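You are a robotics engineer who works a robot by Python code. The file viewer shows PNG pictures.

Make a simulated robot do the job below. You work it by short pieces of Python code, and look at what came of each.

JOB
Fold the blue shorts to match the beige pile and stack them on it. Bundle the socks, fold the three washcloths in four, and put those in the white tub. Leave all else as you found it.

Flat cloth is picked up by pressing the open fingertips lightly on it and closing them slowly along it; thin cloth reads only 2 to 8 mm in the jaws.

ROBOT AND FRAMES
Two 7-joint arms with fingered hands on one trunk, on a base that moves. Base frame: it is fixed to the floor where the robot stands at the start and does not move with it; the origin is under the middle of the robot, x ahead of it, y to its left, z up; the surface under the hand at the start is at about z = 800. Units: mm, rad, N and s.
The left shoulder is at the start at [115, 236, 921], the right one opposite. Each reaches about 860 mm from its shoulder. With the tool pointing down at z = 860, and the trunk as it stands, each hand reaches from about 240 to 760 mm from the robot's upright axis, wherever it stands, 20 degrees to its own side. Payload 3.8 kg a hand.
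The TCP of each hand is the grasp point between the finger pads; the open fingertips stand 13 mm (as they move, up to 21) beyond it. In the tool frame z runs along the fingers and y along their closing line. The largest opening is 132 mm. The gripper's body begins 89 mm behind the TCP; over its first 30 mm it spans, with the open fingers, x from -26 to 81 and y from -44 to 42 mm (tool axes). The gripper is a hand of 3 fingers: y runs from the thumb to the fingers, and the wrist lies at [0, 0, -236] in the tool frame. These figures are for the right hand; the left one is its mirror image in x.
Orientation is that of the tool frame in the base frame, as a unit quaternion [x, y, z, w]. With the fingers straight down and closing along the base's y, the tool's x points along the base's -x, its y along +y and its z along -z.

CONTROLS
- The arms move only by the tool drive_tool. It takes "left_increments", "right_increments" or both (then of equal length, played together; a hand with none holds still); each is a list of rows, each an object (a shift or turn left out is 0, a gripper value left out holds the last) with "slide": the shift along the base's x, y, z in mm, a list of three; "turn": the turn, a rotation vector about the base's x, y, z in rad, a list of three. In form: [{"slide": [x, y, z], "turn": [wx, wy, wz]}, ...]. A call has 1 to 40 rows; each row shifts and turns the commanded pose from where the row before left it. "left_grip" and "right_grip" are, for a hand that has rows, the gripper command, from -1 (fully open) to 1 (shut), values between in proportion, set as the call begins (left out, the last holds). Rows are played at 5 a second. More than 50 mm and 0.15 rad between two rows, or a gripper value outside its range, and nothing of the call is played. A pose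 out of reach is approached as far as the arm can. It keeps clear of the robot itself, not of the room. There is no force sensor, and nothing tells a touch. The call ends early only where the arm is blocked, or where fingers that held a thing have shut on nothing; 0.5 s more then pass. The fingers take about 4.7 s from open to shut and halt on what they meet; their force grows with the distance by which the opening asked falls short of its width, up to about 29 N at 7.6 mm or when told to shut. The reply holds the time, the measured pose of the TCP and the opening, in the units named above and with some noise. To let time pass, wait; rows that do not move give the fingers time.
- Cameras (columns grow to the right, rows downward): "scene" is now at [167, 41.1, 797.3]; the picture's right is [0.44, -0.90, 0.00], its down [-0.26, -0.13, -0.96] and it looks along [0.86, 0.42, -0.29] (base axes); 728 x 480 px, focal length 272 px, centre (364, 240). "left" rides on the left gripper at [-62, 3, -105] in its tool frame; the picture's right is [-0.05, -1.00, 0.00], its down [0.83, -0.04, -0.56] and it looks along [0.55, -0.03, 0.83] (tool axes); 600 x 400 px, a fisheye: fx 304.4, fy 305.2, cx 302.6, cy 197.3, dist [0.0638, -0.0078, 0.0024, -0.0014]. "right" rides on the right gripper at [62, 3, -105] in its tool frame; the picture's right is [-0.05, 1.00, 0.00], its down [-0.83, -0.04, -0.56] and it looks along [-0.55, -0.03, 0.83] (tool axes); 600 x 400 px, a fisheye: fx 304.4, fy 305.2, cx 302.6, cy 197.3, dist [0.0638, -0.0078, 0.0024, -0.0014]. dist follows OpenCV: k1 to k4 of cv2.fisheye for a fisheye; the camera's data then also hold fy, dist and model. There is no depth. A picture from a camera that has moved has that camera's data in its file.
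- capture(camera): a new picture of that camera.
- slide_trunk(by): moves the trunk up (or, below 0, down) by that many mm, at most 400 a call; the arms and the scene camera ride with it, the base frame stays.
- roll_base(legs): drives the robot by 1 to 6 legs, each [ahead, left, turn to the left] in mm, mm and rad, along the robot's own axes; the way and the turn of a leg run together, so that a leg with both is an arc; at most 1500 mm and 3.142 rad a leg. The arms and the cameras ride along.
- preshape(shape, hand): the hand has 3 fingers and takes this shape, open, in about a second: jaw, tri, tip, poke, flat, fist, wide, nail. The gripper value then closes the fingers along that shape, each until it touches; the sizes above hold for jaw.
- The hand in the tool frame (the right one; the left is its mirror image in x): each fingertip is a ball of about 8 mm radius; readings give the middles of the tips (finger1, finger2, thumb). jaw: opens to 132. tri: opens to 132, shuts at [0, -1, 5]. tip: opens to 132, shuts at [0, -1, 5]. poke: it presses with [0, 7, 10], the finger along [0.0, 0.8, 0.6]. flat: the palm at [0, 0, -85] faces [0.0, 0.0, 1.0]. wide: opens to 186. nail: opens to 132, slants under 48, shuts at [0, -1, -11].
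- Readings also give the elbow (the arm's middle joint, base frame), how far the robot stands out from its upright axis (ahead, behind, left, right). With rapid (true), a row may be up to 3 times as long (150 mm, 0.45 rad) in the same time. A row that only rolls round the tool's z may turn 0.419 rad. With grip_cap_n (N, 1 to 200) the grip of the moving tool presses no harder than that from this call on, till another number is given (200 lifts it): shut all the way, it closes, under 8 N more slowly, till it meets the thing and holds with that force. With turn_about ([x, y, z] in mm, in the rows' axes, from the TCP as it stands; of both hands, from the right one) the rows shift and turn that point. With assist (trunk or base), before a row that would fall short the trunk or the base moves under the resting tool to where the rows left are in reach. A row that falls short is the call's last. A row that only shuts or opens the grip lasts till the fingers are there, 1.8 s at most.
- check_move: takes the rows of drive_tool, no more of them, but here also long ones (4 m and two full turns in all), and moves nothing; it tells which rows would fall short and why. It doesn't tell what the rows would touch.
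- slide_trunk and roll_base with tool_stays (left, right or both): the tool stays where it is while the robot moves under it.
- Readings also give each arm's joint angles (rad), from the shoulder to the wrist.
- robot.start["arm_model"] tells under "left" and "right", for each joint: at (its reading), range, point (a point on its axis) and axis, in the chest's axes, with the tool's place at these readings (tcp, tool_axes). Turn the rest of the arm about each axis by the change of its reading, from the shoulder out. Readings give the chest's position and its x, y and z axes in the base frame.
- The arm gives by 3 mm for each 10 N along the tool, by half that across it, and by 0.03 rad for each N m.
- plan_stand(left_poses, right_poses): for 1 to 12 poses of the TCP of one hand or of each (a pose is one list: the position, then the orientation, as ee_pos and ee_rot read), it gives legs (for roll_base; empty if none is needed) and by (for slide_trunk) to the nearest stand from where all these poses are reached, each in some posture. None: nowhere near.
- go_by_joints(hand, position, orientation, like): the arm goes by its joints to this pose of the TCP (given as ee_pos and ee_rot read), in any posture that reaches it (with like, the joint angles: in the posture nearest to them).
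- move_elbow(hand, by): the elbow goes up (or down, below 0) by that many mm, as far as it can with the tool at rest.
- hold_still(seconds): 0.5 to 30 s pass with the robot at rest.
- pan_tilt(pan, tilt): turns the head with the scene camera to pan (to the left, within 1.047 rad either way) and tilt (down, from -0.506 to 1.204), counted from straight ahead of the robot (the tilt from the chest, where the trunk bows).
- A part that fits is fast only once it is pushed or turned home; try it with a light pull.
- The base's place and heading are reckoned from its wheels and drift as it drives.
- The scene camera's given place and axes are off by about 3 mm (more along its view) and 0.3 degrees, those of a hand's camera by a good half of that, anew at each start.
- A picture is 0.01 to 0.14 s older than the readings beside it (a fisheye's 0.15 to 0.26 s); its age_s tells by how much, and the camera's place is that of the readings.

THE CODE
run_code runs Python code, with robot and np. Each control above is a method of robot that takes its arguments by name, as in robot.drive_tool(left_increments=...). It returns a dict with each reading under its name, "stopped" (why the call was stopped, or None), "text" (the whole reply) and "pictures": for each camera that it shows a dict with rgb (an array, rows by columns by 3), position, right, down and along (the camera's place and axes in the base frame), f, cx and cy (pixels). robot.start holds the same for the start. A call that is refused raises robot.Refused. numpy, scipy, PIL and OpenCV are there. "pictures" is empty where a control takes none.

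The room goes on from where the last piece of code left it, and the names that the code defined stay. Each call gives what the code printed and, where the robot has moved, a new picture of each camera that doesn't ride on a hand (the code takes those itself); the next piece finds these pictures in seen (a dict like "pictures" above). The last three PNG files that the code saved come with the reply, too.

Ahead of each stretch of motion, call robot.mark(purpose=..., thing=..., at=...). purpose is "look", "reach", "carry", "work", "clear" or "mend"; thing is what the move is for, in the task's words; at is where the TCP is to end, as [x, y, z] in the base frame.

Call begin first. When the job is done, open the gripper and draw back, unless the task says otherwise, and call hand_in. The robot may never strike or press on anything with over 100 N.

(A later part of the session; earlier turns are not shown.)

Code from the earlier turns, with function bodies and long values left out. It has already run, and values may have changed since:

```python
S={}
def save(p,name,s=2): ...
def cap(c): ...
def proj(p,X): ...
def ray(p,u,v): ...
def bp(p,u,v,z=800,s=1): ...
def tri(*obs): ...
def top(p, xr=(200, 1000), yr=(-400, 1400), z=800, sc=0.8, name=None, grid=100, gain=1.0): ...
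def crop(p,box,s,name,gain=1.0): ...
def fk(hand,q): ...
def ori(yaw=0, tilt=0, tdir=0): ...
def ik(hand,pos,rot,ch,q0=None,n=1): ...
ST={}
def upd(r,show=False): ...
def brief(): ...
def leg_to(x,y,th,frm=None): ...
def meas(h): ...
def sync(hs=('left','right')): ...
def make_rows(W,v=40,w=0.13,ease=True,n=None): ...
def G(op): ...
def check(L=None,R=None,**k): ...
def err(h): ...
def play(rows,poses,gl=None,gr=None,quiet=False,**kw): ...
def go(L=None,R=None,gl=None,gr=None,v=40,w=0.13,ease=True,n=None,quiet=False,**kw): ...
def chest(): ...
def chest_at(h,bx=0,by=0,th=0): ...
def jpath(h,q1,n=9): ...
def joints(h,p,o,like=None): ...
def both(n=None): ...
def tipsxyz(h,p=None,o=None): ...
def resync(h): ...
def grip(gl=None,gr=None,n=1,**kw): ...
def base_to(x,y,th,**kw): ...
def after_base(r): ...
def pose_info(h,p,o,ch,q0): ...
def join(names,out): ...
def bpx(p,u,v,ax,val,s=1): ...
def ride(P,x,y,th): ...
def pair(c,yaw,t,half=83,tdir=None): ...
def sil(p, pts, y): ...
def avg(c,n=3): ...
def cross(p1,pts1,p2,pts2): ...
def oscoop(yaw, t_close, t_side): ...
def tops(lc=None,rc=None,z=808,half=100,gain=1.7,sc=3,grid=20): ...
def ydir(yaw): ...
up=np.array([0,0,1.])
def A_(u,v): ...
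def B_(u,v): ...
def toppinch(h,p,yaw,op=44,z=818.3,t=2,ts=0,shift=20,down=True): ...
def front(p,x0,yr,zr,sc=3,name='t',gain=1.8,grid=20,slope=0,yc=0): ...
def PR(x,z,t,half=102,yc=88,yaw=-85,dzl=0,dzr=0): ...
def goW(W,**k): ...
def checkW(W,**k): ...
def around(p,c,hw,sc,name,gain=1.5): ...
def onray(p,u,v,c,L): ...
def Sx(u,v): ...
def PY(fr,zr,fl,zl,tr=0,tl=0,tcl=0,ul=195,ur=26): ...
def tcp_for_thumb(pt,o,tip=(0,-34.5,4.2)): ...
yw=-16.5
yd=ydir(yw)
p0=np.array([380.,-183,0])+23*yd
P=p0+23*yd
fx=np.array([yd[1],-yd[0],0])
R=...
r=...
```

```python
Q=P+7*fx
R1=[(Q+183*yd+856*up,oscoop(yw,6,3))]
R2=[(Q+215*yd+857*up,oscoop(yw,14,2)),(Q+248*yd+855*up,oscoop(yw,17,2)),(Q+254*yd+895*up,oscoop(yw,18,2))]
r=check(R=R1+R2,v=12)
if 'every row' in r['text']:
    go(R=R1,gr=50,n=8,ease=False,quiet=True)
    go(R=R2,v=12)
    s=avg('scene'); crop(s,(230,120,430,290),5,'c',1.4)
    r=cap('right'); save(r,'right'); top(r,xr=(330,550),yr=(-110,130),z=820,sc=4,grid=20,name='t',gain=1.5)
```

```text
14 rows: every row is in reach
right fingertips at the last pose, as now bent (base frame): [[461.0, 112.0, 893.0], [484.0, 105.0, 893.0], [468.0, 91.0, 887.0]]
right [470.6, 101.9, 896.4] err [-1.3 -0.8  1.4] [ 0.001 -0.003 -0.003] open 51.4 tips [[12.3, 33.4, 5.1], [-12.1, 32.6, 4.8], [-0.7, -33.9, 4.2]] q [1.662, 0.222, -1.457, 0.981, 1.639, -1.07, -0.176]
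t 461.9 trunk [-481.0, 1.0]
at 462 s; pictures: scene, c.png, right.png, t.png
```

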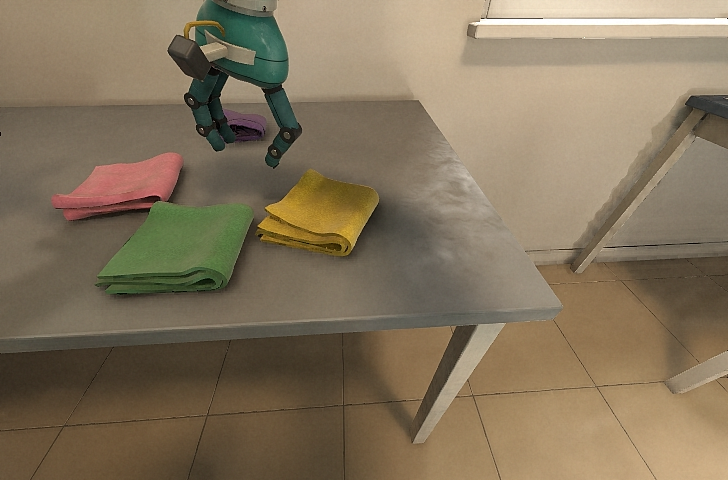

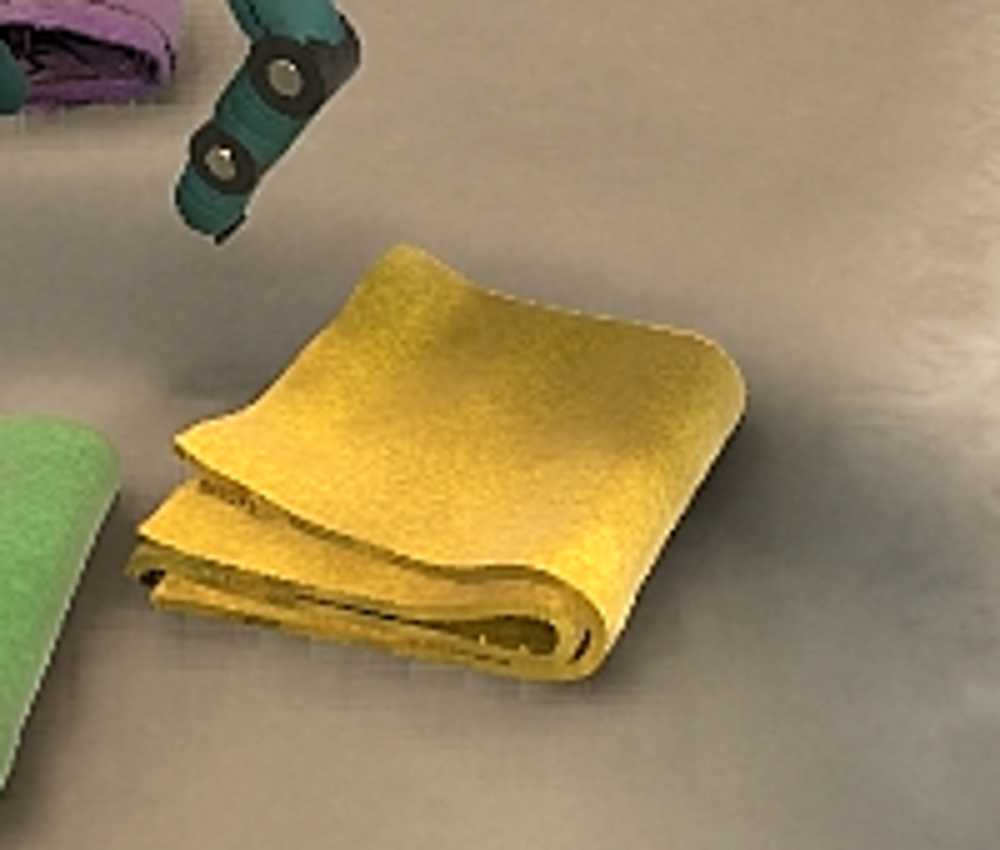

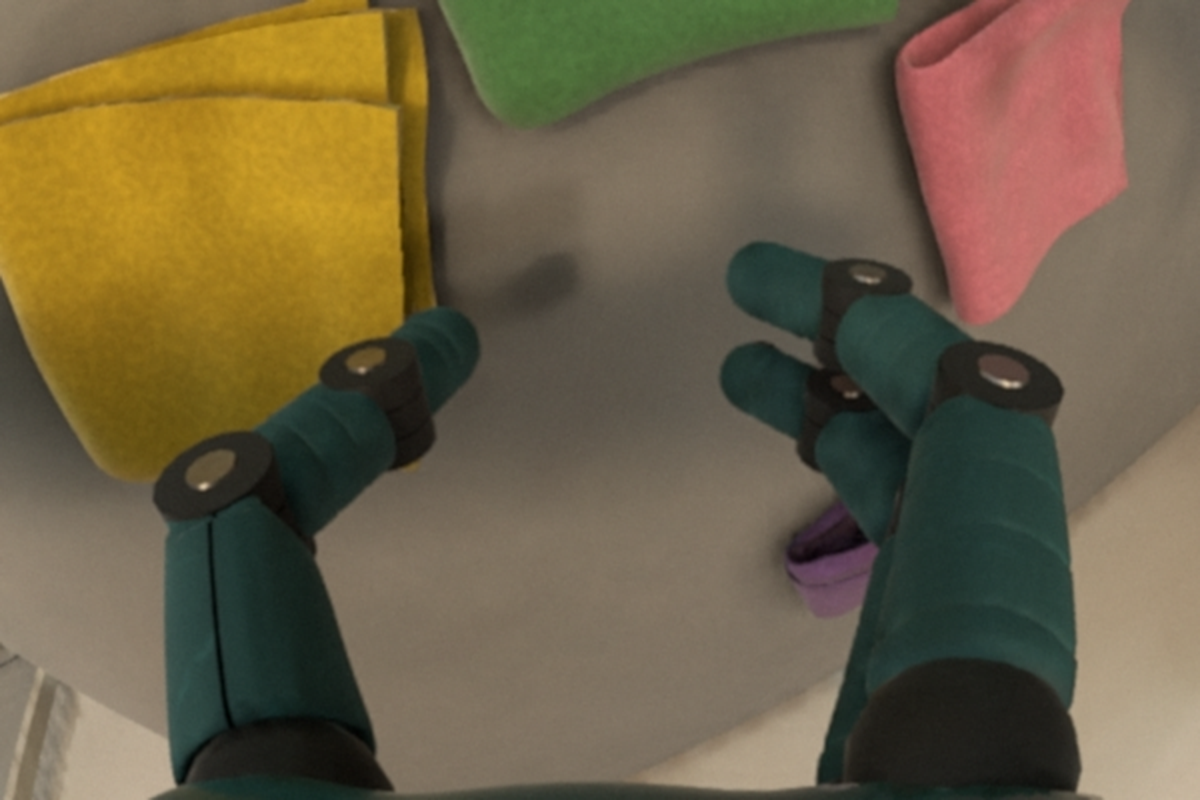

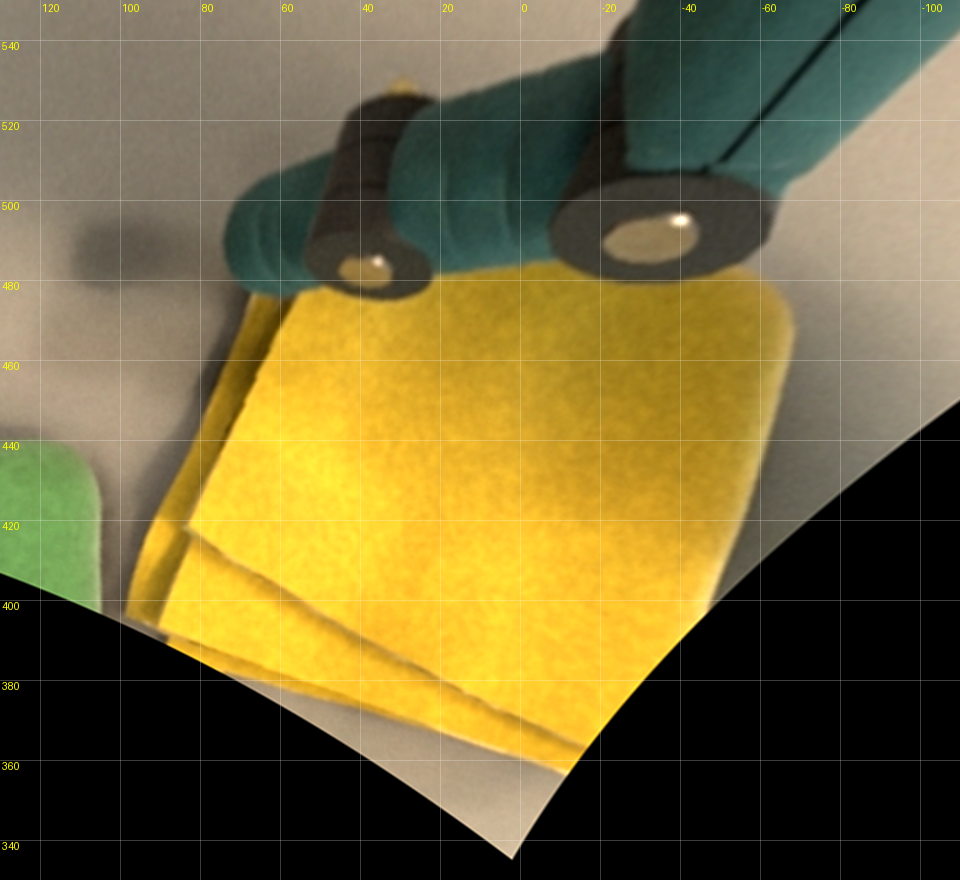

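```python
S['yel_done']=s
qL=ST['left_joint angles']; qR=ST['right_joint angles']
for (h_,bx,by,th) in [(260,135,900,0.3),(260,120,850,0.5),(170,120,850,0.5),(170,110,800,0.6),(200,135,900,0.35)]:
    print('---',h_,bx,by,th); ch=chest_at(h_,bx,by,th)
    pose_info('right',(715,1012,830),oscoop(0,22,0),ch,[1.4,0.4,-1.3,1.0,1.4,-1.2,-0.2])
    pose_info('left',(715,1012,870),oscoop(0,22,0),ch,[1.4,0.5,-1.3,1.0,-1.7,1.5,-0.8])
    pose_info('left',(690,1195,830),oscoop(-88,15,0),ch,[1.4,0.6,-1.2,1.0,-1.8,1.4,-2.2])
    pose_info('left',(715,1170,830),oscoop(0,15,0),ch,[1.4,0.6,-1.2,1.0,-1.8,1.4,-1.0])
for (h_,bx,by,th) in [(260,135,60,0.035),(200,135,60,0.035),(170,135,60,0.035)]:
    print('--- socks',h_); pose_info('left',(745,195,825),oscoop(20,15,0),chest_at(h_,bx,by,th),qL)
print(chest(),chest_at(260,*ST['robot x, y, heading']))
```

```text
--- 260 135 900 0.3
right (715, 1012, 830) e 0 q [ 1.28  0.58 -1.16  1.07  1.54 -1.1  -0.61] elbow [ 538.  688. 1099.] wrist [ 715.  923. 1049.] d 564
left (715, 1012, 870) e 30 q [ 1.69 -0.21 -1.52  0.19 -1.76  1.43 -1.11] elbow [ 392. 1032. 1145.] wrist [ 671.  939. 1095.] d 623
left (690, 1195, 830) e 0 q [ 1.34  0.58 -1.25  1.09 -1.89  1.17 -2.6 ] elbow [ 355. 1299. 1115.] wrist [ 629. 1193. 1058.] d 561
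left (715, 1170, 830) e 13 q [ 1.56  0.04 -1.54  0.19 -1.65  1.33 -1.37] elbow [ 404. 1122. 1126.] wrist [ 696. 1110. 1060.] d 623
--- 260 120 850 0.5
right (715, 1012, 830) e 0 q [ 1.23  0.73 -1.15  1.14  1.53 -1.06 -0.49] elbow [ 566.  670. 1104.] wrist [ 715.  923. 1049.] d 553
left (715, 1012, 870) e 57 q [ 1.72 -0.29 -1.56  0.19 -1.74  1.29 -1.22] elbow [ 341. 1004. 1146.] wrist [ 630.  945. 1095.] d 623
left (690, 1195, 830) e 11 q [ 1.52  0.23 -1.47  0.52 -1.57  1.02 -2.98] elbow [ 325. 1180. 1131.] wrist [ 615. 1186. 1057.] d 614
left (715, 1170, 830) e 53 q [ 1.58 -0.05 -1.46  0.19 -1.77  1.17 -1.47] elbow [ 344. 1089. 1127.] wrist [ 635. 1108. 1062.] d 623
--- 170 120 850 0.5
right (715, 1012, 830) e 0 q [ 1.5   1.02 -0.96  1.56  1.48 -1.26 -0.25] elbow [ 618.  641. 1037.] wrist [ 715.  923. 1049.] d 483
left (715, 1012, 870) e 24 q [ 2.17 -0.22 -1.49  0.19 -1.71  1.57 -1.22] elbow [ 389. 1009. 1097.] wrist [ 679.  933. 1091.] d 623
left (690, 1195, 830) e 0 q [ 1.8   0.57 -1.17  1.07 -1.82  1.34 -2.72] elbow [ 341. 1275. 1060.] wrist [ 629. 1193. 1058.] d 563
left (715, 1170, 830) e 11 q [ 2.01  0.03 -1.26  0.19 -1.9   1.49 -1.48] elbow [ 399. 1101. 1079.] wrist [ 698. 1109. 1059.] d 623
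--- 170 110 800 0.6
right (715, 1012, 830) e 0 q [ 1.46  1.   -0.89  1.5   1.44 -1.29 -0.22] elbow [ 624.  639. 1028.] wrist [ 715.  923. 1049.] d 495
left (715, 1012, 870) e 38 q [ 2.17 -0.23 -1.51  0.19 -1.7   1.48 -1.31] elbow [ 362.  983. 1097.] wrist [ 657.  934. 1089.] d 623
left (690, 1195, 830) e 4 q [ 1.94  0.4  -1.39  0.69 -1.57  1.21 -2.98] elbow [ 327. 1192. 1084.] wrist [ 625. 1190. 1058.] d 603
left (715, 1170, 830) e 36 q [ 2.03  0.02 -1.45  0.19 -1.71  1.35 -1.56] elbow [ 364. 1072. 1078.] wrist [ 660. 1104. 1057.] d 623
--- 200 135 900 0.35
right (715, 1012, 830) e 0 q [ 1.45  0.86 -1.07  1.45  1.5  -1.2  -0.38] elbow [ 586.  654. 1060.] wrist [ 715.  923. 1049.] d 503
left (715, 1012, 870) e 13 q [ 2.01 -0.2  -1.57  0.19 -1.64  1.59 -1.12] elbow [ 415. 1031. 1113.] wrist [ 696.  930. 1091.] d 623
left (690, 1195, 830) e 0 q [ 1.58  0.7  -1.16  1.32 -1.9   1.33 -2.5 ] elbow [ 366. 1334. 1072.] wrist [ 629. 1193. 1058.] d 526
left (715, 1170, 830) e 0 q [ 1.79  0.25 -1.29  0.61 -1.89  1.57 -1.18] elbow [ 429. 1190. 1091.] wrist [ 715. 1109. 1058.] d 609
--- socks 260
left (745, 195, 825) e 18 q [ 1.55  0.09 -1.61  0.19 -1.52  1.42 -0.84] elbow [ 457.  218. 1125.] wrist [ 739.  145. 1058.] d 623
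--- socks 200
left (745, 195, 825) e 0 q [ 1.8   0.38 -1.47  0.67 -1.61  1.61 -0.59] elbow [ 510.  283. 1103.] wrist [ 766.  137. 1053.] d 605
--- socks 170
left (745, 195, 825) e 0 q [ 1.93  0.52 -1.44  0.89 -1.61  1.67 -0.48] elbow [ 528.  315. 1089.] wrist [ 766.  137. 1053.] d 585
(array([ -78.3,  -52.9, 1183. ]), array([[ 9.916e-01, -3.190e-02,  1.252e-01],
       [ 3.160e-02,  9.995e-01,  3.900e-03],
       [-1.252e-01,  1.000e-04,  9.921e-01]])) (array([ -78.09159192,  -51.34241311, 1183.5       ]), array([[ 0.99221148, -0.03099504,  0.12064696],
       [ 0.03076841,  0.99951954,  0.00374125],
       [-0.12070496,  0.        ,  0.99268843]]))
at 462 s; pictures: none, as the robot has not moved
```

```python
def scoop_poses(edge,yaw,out=12,zt=812.3,g0=34.0,g1=16.0,t0=13,t1=25,ts=0):
    yd=ydir(yaw); th=np.array([edge[0],edge[1],0.])-out*yd+zt*up
    o0=oscoop(yaw,t0,ts); p0=th-o0.apply([0,-g0,4.2]); fing=p0+o0.apply([0,g0,5.2])
    W=[(p0,o0)]
    for g,t in (((g0+g1)/2,t0+(t1-t0)*0.42),(g1,t1)):
        o=oscoop(yaw,t,ts); p=fing-o.apply([0,g,5.2]); p[2]=zt-o.apply([0,-g,4.2])[2]; W.append((p,o))
    return W
yw=-18; Wy=scoop_poses((418,-52),yw)
for p,o in Wy: print(p.round(1),(p+o.apply([0,16,5.2])).round(1))
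robot.mark(purpose="reach", thing="yellow washcloth", at=Wy[0][0].tolist())
R=[((440,20,895),oscoop(yw,14,0)),(Wy[0][0]+40*up,Wy[0][1])]
r=check(R=R,v=30)
if 'every row' in r['text']:
    go(R=R,v=30)
    r=cap('right'); top(r,xr=(330,510),yr=(-110,70),z=816,sc=4.5,grid=20,name='t',gain=1.5); print(tipsxyz('right'))
```

```text
[424.2 -32.8 824. ] [429.4 -16.9 822.6]
[427.  -24.3 824. ] [432.2  -8.3 824. ]
[429.7 -16.1 822.9] [ 4.348e+02 -2.000e-01  8.249e+02]
7 rows: every row is in reach
right fingertips at the last pose, as now bent (base frame): [[422.0, 2.0, 867.0], [445.0, -5.0, 867.0], [413.0, -64.0, 853.0]]
right [422.3, -33.3, 865.7] err [-1.9 -0.5  1.7] [ 0.004 -0.001  0.001] open 51.4 tips [[12.3, 33.4, 5.1], [-12.1, 32.6, 4.8], [-0.7, -33.9, 4.2]] q [1.578, 0.62, -1.541, 1.524, 1.562, -1.047, 0.002]
t 463.7 trunk [-481.0, 1.0]
[[421.    2.5 868.4]
 [443.9  -5.8 868.5]
 [413.1 -64.  853.8]]
at 464 s; pictures: scene, t.png
```

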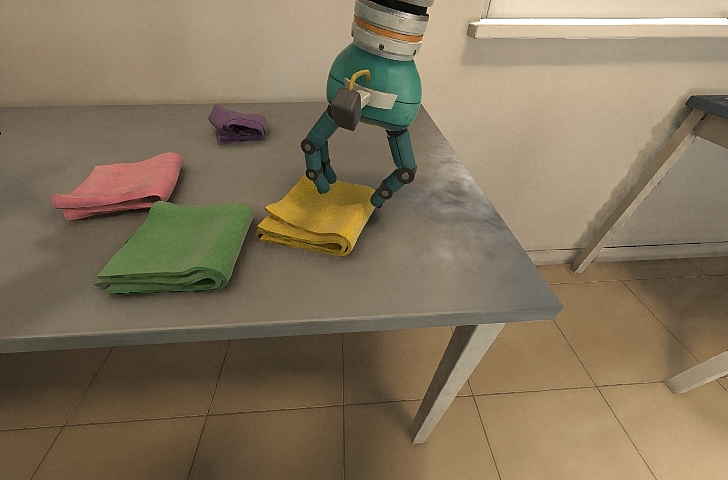

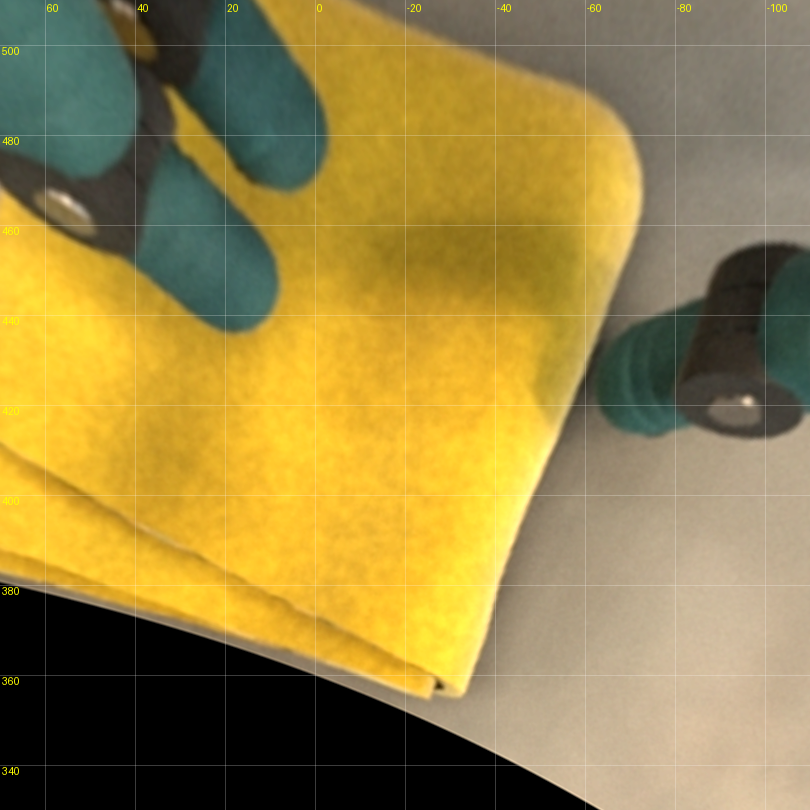

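```python
Wy=scoop_poses((420,-56),yw,out=11.5)
go(R=[Wy[0]],v=9)
robot.mark(purpose="carry", thing="yellow washcloth", at=[715,1012,835])
go(R=Wy[1:],gr=0,n=7,ease=False,grip_cap_n=14)
grip(gr=0,n=2)
r=cap('right'); save(r,'right'); s=avg('scene'); crop(s,(250,130,450,280),5,'c',1.4)
```

```text
right [424.8, -36.1, 825.4] err [-1.6  0.2  1.4] [ 0.004 -0.001  0.001] open 51.1 tips [[12.3, 33.4, 5.1], [-12.1, 32.6, 4.8], [-0.7, -33.9, 4.2]] q [1.525, 0.579, -1.588, 1.463, 1.532, -0.983, -0.024]
t 465.4 trunk [-481.0, 1.0]
right [430.6, -20.3, 826.6] err [-1.2 -0.7  3.7] [ 0.    -0.002 -0.001] open 10.1 tips [[12.6, 14.5, 5.6], [-12.4, 14.5, 6.4], [0.0, -17.4, 5.0]] q [1.442, 0.648, -1.539, 1.534, 1.456, -0.794, -0.024]
t 467.3 trunk [-481.0, 1.0]
right [430.8, -19.3, 826.7] err [-1.   0.3  3.8] [ 0.002 -0.003  0.001] open 10.1 [[12.5, 10.8, 5.4], [-11.9, 9.7, 4.4], [0.5, -15.9, 3.0]]
t 468.0
at 468 s; pictures: scene, right.png, c.png
```

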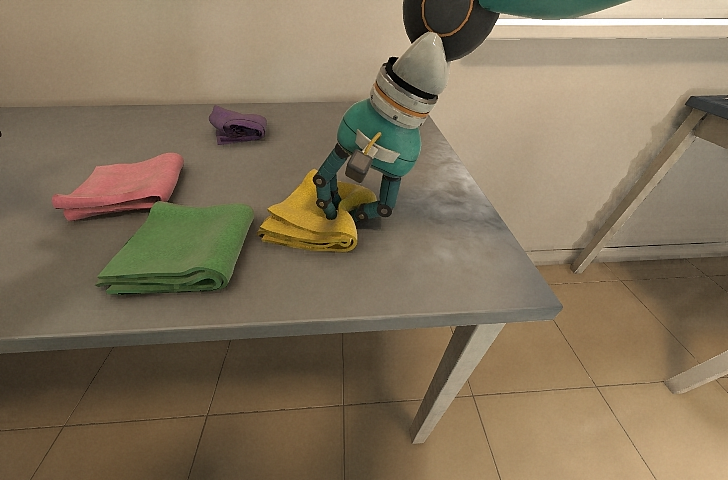

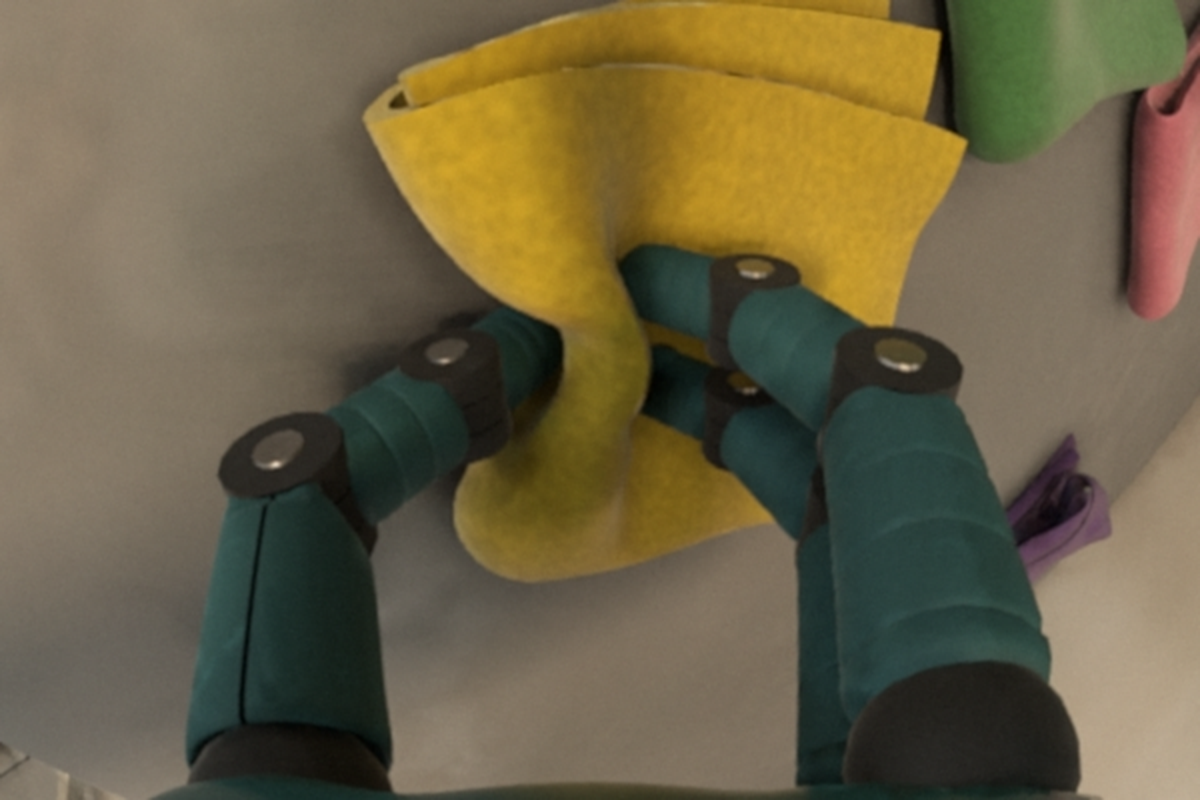

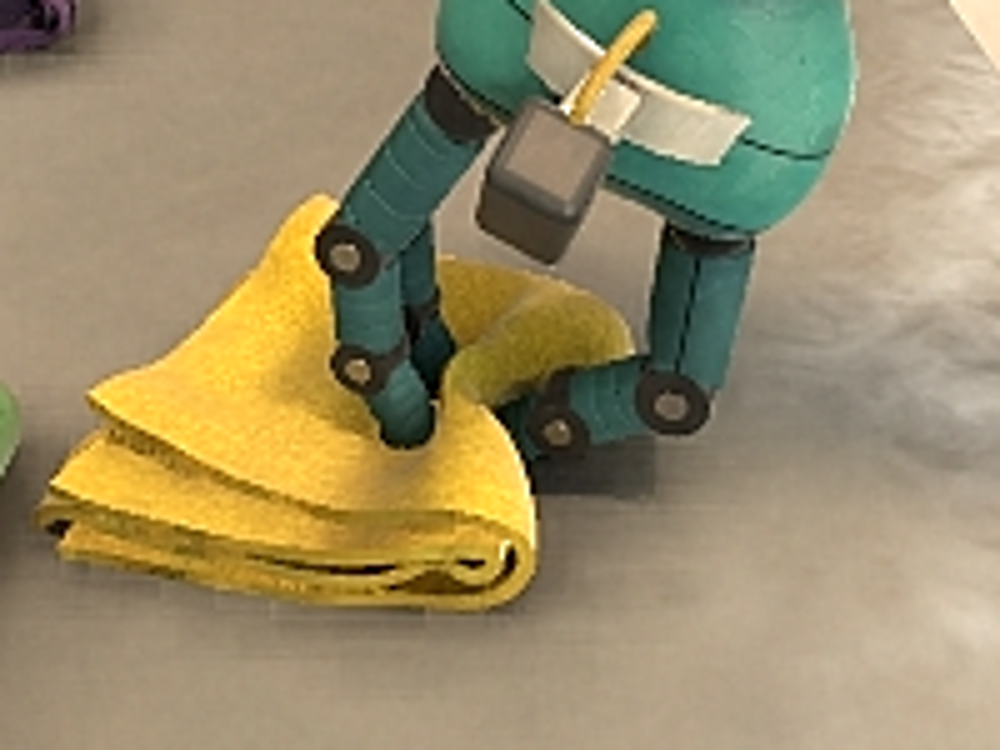

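```python
p=Wy[-1][0]; yd=ydir(yw)
go(R=[(p+5*yd+35*up,oscoop(yw,33,0)),(p+10*yd+110*up,oscoop(-12,42,0))],v=18)
s=avg('scene'); crop(s,(230,50,480,260),4,'c',1.4)
```

```text
right [433.3, -10.4, 932.9] err [-1.6 -0.3  0. ] [-0.003 -0.004  0.002] open 9.6 tips [[12.1, 11.2, 6.0], [-11.9, 9.7, 4.4], [0.0, -13.8, 3.0]] q [1.419, 0.834, -1.36, 1.691, 1.653, -0.681, -0.278]
t 470.7 trunk [-481.0, 1.0]
at 471 s; pictures: scene, c.png
```

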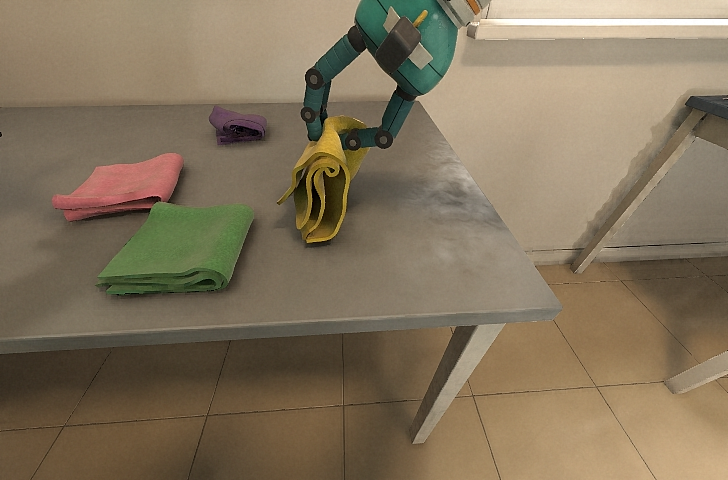

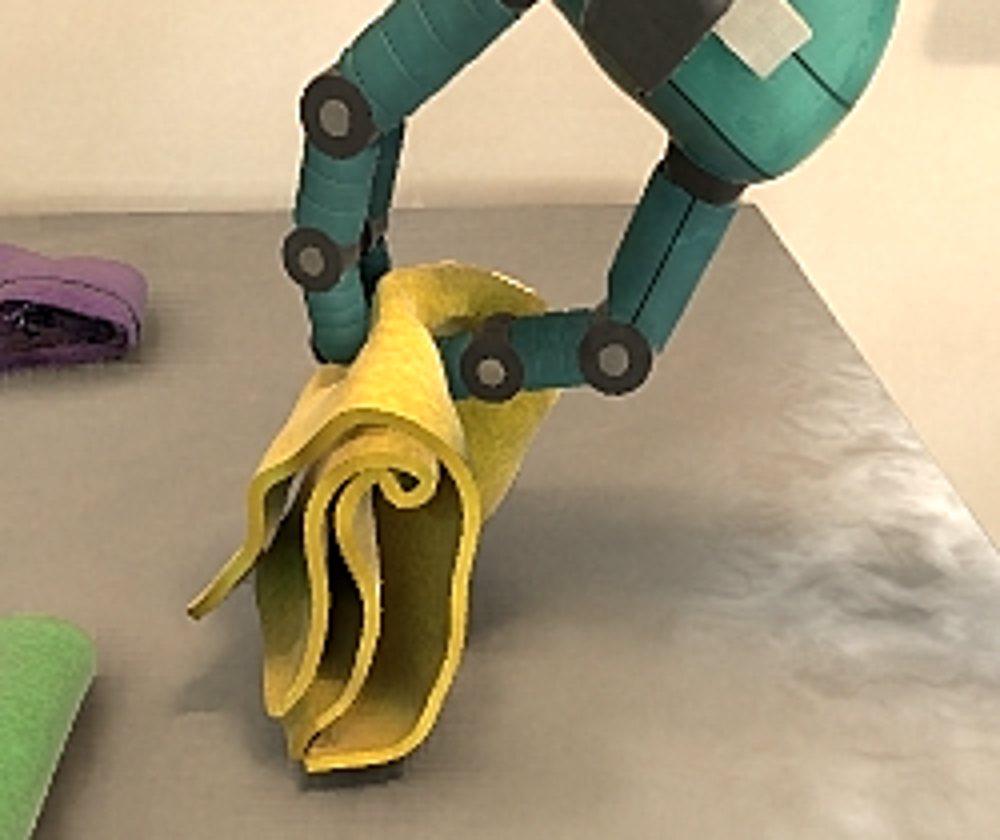

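```python
R=[((425,-60,1000),oscoop(-5,42,0)),((400,-150,1045),oscoop(2,42,0))]
L=[((420,290,975),oscoop(-35,0,0)),((460,200,985),oscoop(-70,8,0))]
r=check(L=L,R=R,v=30)
if 'every row' in r['text']:
    go(L=L,R=R,gl=125,v=30)
    robot.mark(purpose="reach", thing="sock bundle", at=[740,215,828])
    base_to(135,-20,0.035)
    s=avg('scene'); l=avg('left'); save(l,'left'); top(l,xr=(640,840),yr=(110,320),z=830,sc=4,grid=20,name='t',gain=2.2)
```

```text
10 rows: every row is in reach
left fingertips at the last pose, as now bent (base frame): [[499.0, 202.0, 984.0], [490.0, 224.0, 984.0], [425.0, 188.0, 975.0]]
right fingertips at the last pose, as now bent (base frame): [[387.0, -139.0, 1048.0], [411.0, -139.0, 1049.0], [399.0, -159.0, 1034.0]]
left [459.4, 200.1, 984.2] err [-0.6  0.1 -0.8] [-0.002 -0.002  0.003] open 123.8 tips [[-12.6, 70.6, 4.8], [12.3, 70.2, 4.7], [-0.1, -72.2, 4.3]] q [1.555, 1.077, -1.307, 1.609, -1.595, 1.464, -1.951]
right [398.3, -150.2, 1045.3] err [-1.7 -0.2  0.3] [-0.005 -0.    -0.001] open 9.6 tips [[12.1, 11.2, 6.0], [-11.1, 8.4, 4.6], [-0.2, -15.2, 3.4]] q [1.367, 1.222, -1.086, 1.787, 2.143, -1.07, -0.836]
t 473.2 trunk [-481.0, 1.0]
STOPPED stopped in leg 1: the robot was blocked (the scanner: something stands in the base's way); the commanded pose is now the measured one
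left [612.3, 225.5, 983.9] [0.57, 0.819, 0.056, 0.041] open 124.1 q [1.553, 1.077, -1.306, 1.611, -1.593, 1.463, -1.95] elbow [358.1, 414.0, 1230.9]
right [552.0, -125.3, 1045.0] [-0.017, 0.934, 0.357, -0.007] open 9.4 q [1.367, 1.222, -1.086, 1.785, 2.143, -1.07, -0.838] elbow [348.9, -497.0, 1209.9]
t 479.3 base [93.0, -25.9, 0.033] trunk [-481.0, 0.0]
at 480 s; pictures: scene, left.png, t.png
```

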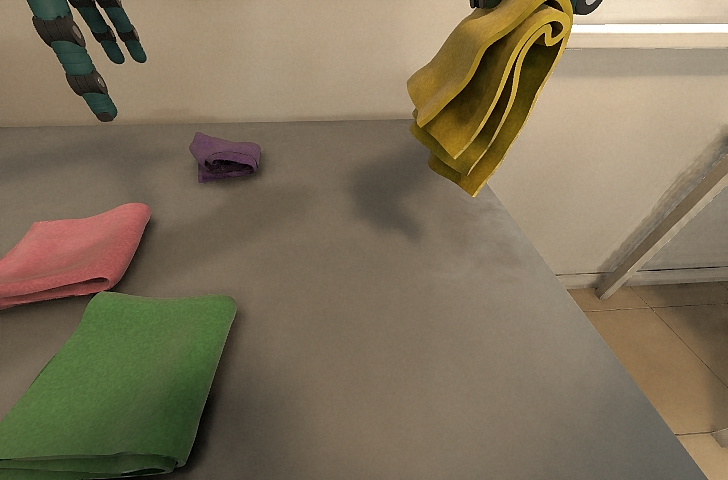

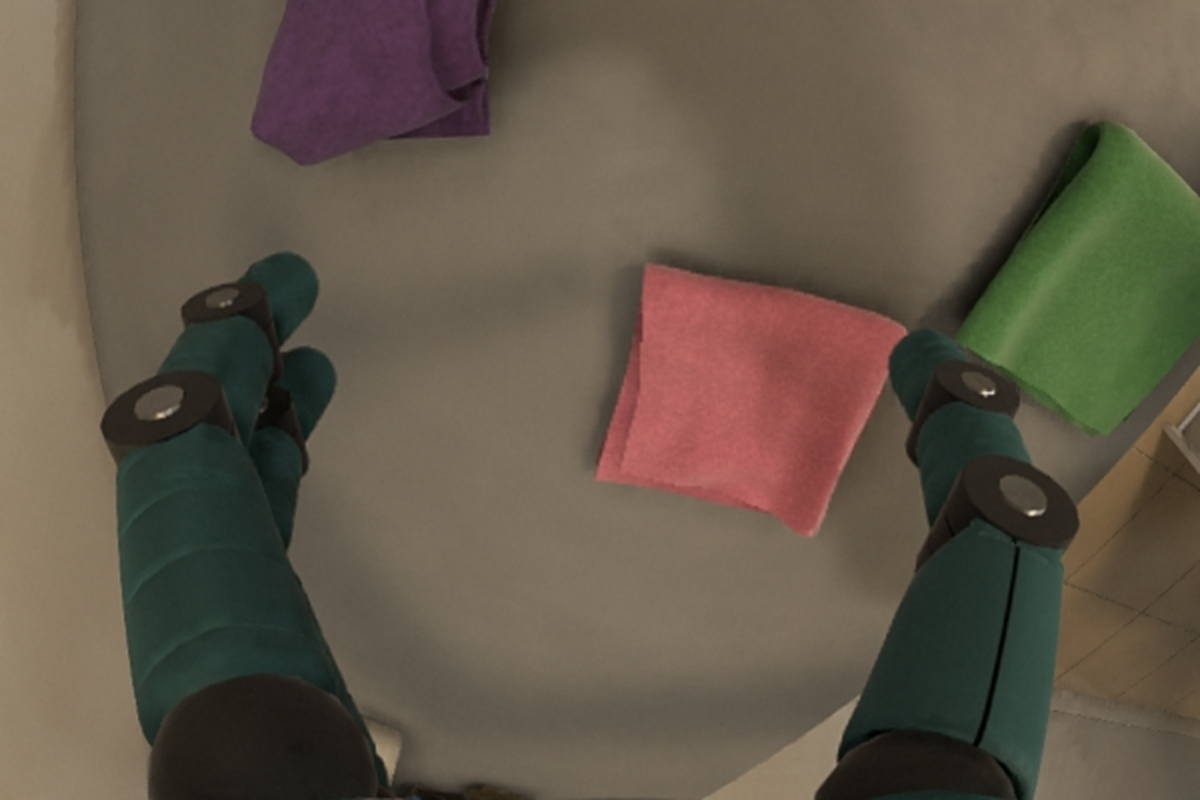

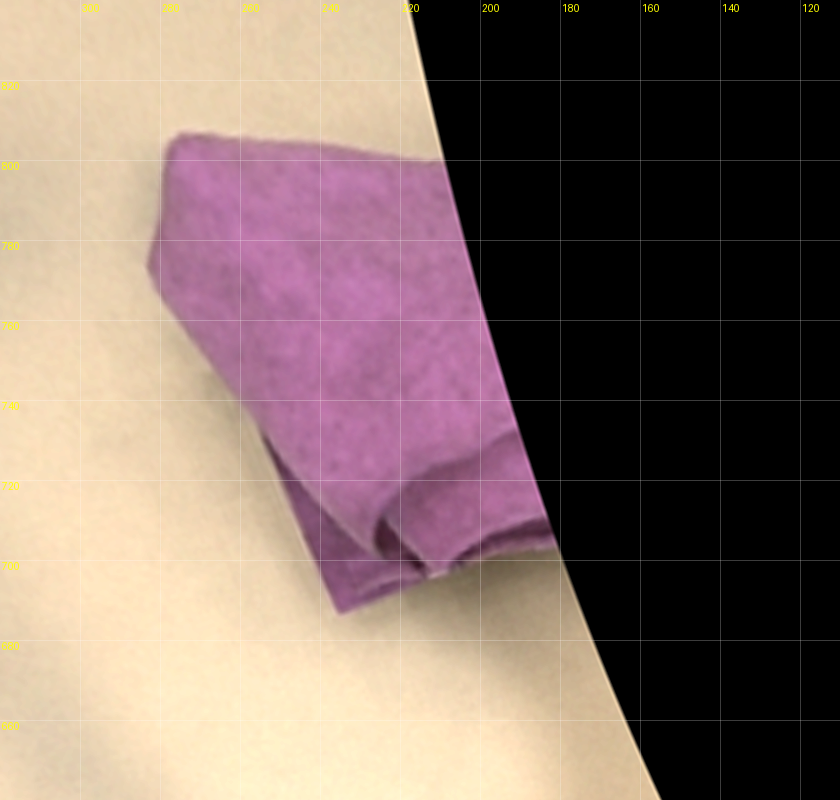

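```python
base_to(135,85,0.035)
o=oscoop(-76,4,0)
L=[((742,216,895),o)]
r=check(L=L+[((745,216,825),o)],v=30)
if 'every row' in r['text']:
    go(L=L,v=30)
    l=avg('left'); save(l,'left'); top(l,xr=(640,840),yr=(110,320),z=825,sc=4,grid=20,name='t',gain=2.2); print(tipsxyz('left'))
    s=avg('scene'); around(s,(740,215,830),60,7,'c',2)
```

```text
left [653.8, 338.4, 983.6] [0.569, 0.819, 0.056, 0.041] open 124.1 q [1.553, 1.077, -1.307, 1.611, -1.593, 1.463, -1.95] elbow [399.0, 525.9, 1230.0]
right [594.2, -12.7, 1044.9] [-0.018, 0.934, 0.357, -0.008] open 9.4 q [1.367, 1.222, -1.086, 1.785, 2.143, -1.07, -0.838] elbow [391.9, -385.1, 1210.0]
t 481.7 base [133.5, 88.4, 0.037] trunk [-481.0, 0.0]
11 rows: every row is in reach
left fingertips at the last pose, as now bent (base frame): [[816.0, 221.0, 825.0], [810.0, 244.0, 825.0], [675.0, 198.0, 816.0]]
left [742.2, 215.7, 895.6] err [ 0.2 -0.3  0.6] [0.001 0.    0.001] open 124.1 tips [[-12.6, 70.6, 4.8], [12.3, 70.2, 4.7], [-0.1, -72.2, 4.3]] q [1.559, 0.483, -1.354, 0.841, -1.618, 1.4, -2.258]
t 484.0 trunk [-481.0, 0.0]
[[813.9 220.7 895.7]
 [807.5 244.7 895.8]
 [672.6 198.2 886.3]]
at 484 s; pictures: scene, left.png, t.png, c.png
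```

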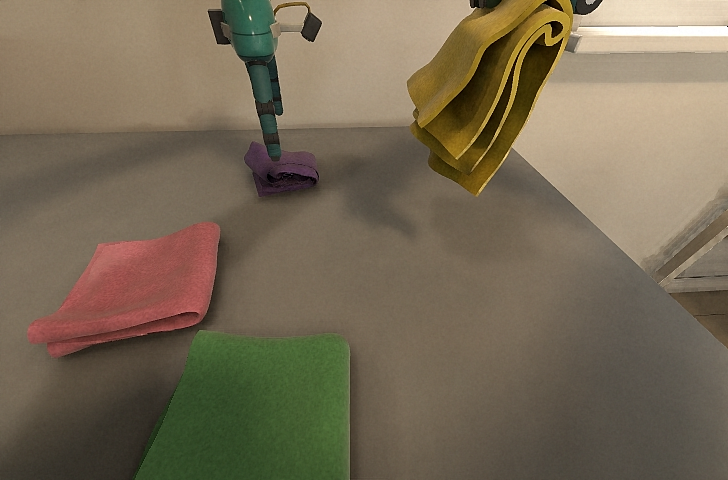

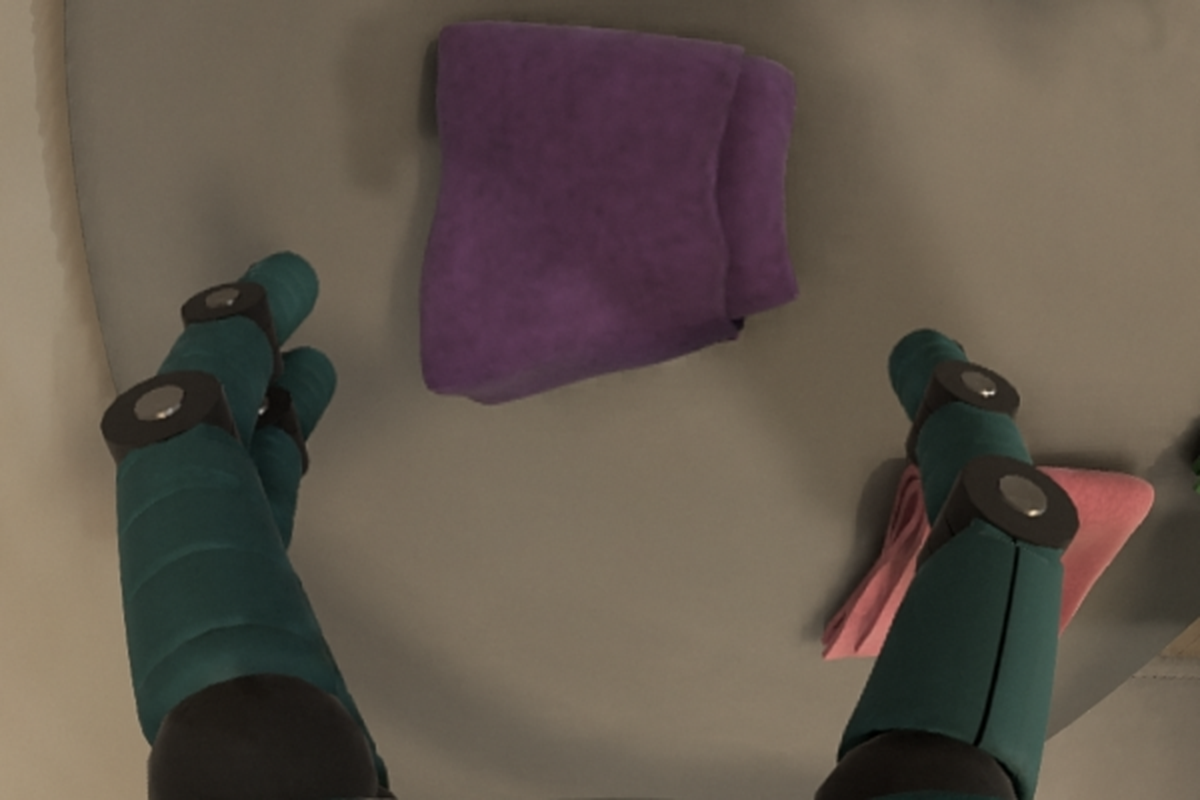

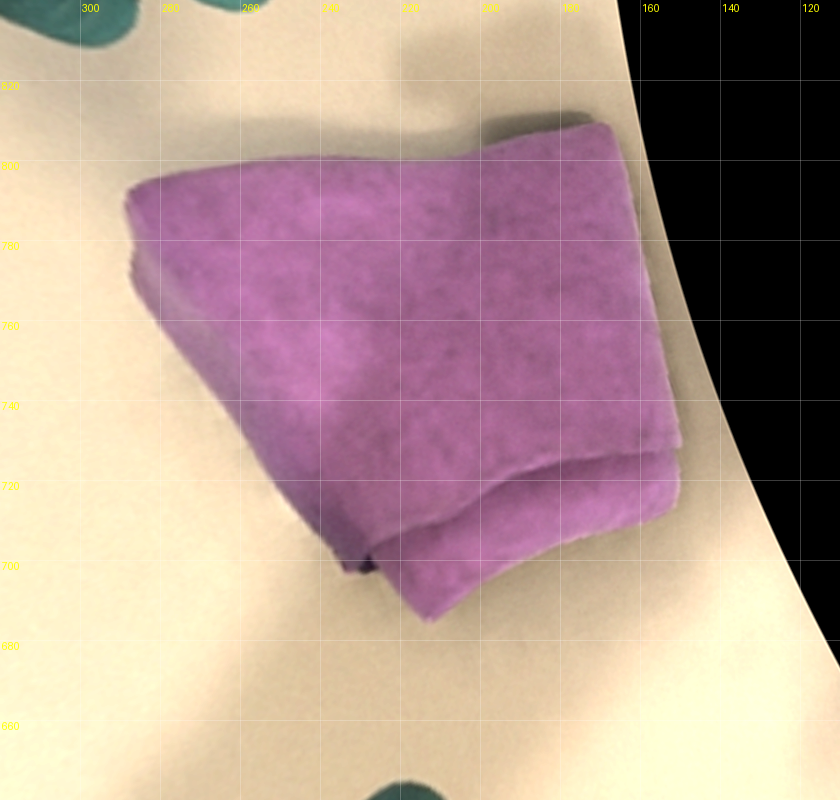

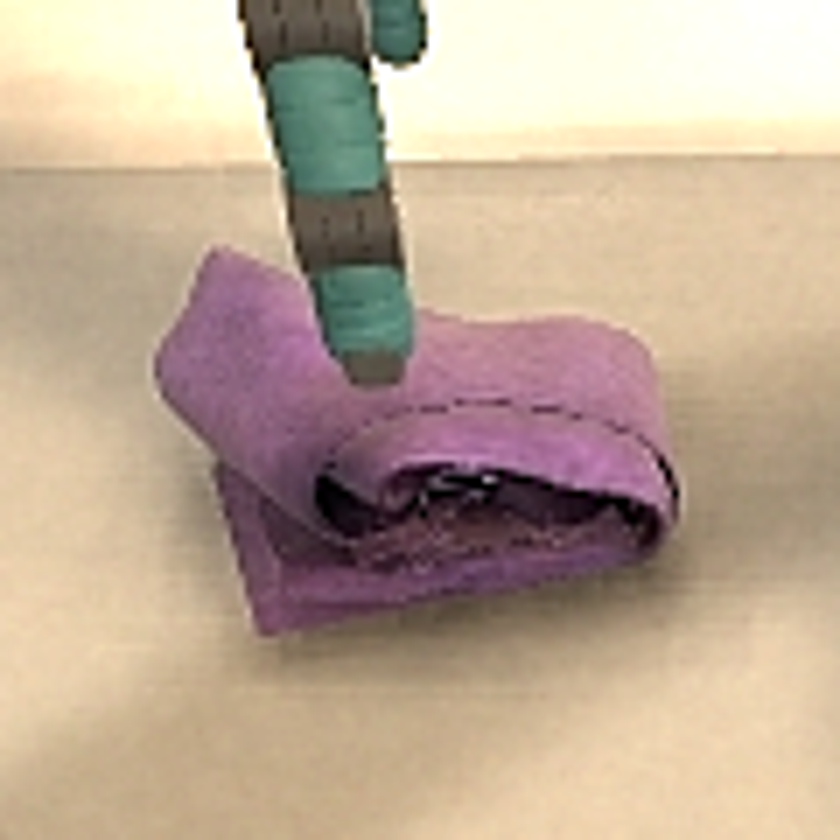

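```python
ps=cap('scene'); pl=cap('left')
save(ps,'s',2); save(pl,'l',2)
top(pl,xr=(620,880),yr=(90,350),z=830,sc=3,name='lt',grid=20,gain=1.3)
print(meas('left'),meas('right'),tipsxyz('left'))
print({k:ST[k] for k in ST if 'tips' not in k})
```

```text
(array([742.2, 215.7, 895.6]), Rotation.from_matrix(array([[-0.24296627,  0.96768273,  0.0675094 ],
                            [ 0.97003381,  0.24228054,  0.01829079],
                            [ 0.00134347,  0.06993045, -0.99755096]]))) (array([ 594. ,  -13. , 1045.2]), Rotation.from_matrix(array([[-9.99254133e-01, -2.86209055e-02, -2.59233856e-02],
                            [-3.86151265e-02,  7.44499479e-01,  6.66505362e-01],
                            [ 2.23960135e-04,  6.67009272e-01, -7.45049381e-01]]))) [[813.9 220.7 895.7]
 [807.5 244.7 895.8]
 [672.6 198.2 886.3]]
{'robot x, y, heading': [133.6, 88.6, 0.037], 'stopped': None, 't': 484.0, 'left_ee_pos': [742.2, 215.7, 895.6], 'left_ee_rot': [0.615, 0.788, 0.028, 0.021], 'left_opening': 124.1, 'left_shape': 'jaw', 'left_joint angles': [1.559, 0.483, -1.354, 0.841, -1.618, 1.4, -2.258], 'left_elbow': [470.0, 360.8, 1169.1], 'right_ee_pos': [594.0, -13.0, 1045.2], 'right_ee_rot': [-0.018, 0.934, 0.357, -0.007], 'right_opening': 9.4, 'right_shape': 'jaw', 'right_joint angles': [1.367, 1.222, -1.086, 1.785, 2.143, -1.07, -0.838], 'right_elbow': [391.9, -385.1, 1210.0], 'trunk travel left (down, up)': [-481.0, 0.0], 'stands out': [700.0, 280.0, 340.0, 550.0], 'chest position': [116.1, 83.2, 1183.4], 'chest axes': [[0.9919, 0.0347, -0.122], [-0.035, 0.9994, 0.0], [0.122, 0.0043, 0.9925]], 'head pan, tilt': [-0.051, 0.75], "left joints allow a turn about the tool's z of": [0.698, -5.236], "right joints allow a turn about the tool's z of": [4.363, -2.269], 'taken': '',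 'stopped in leg 1': "the robot was blocked (the scanner: something stands in the base's way); the commanded pose is now the measured one"}
at 484 s; pictures: s.png, l.png, lt.png
```

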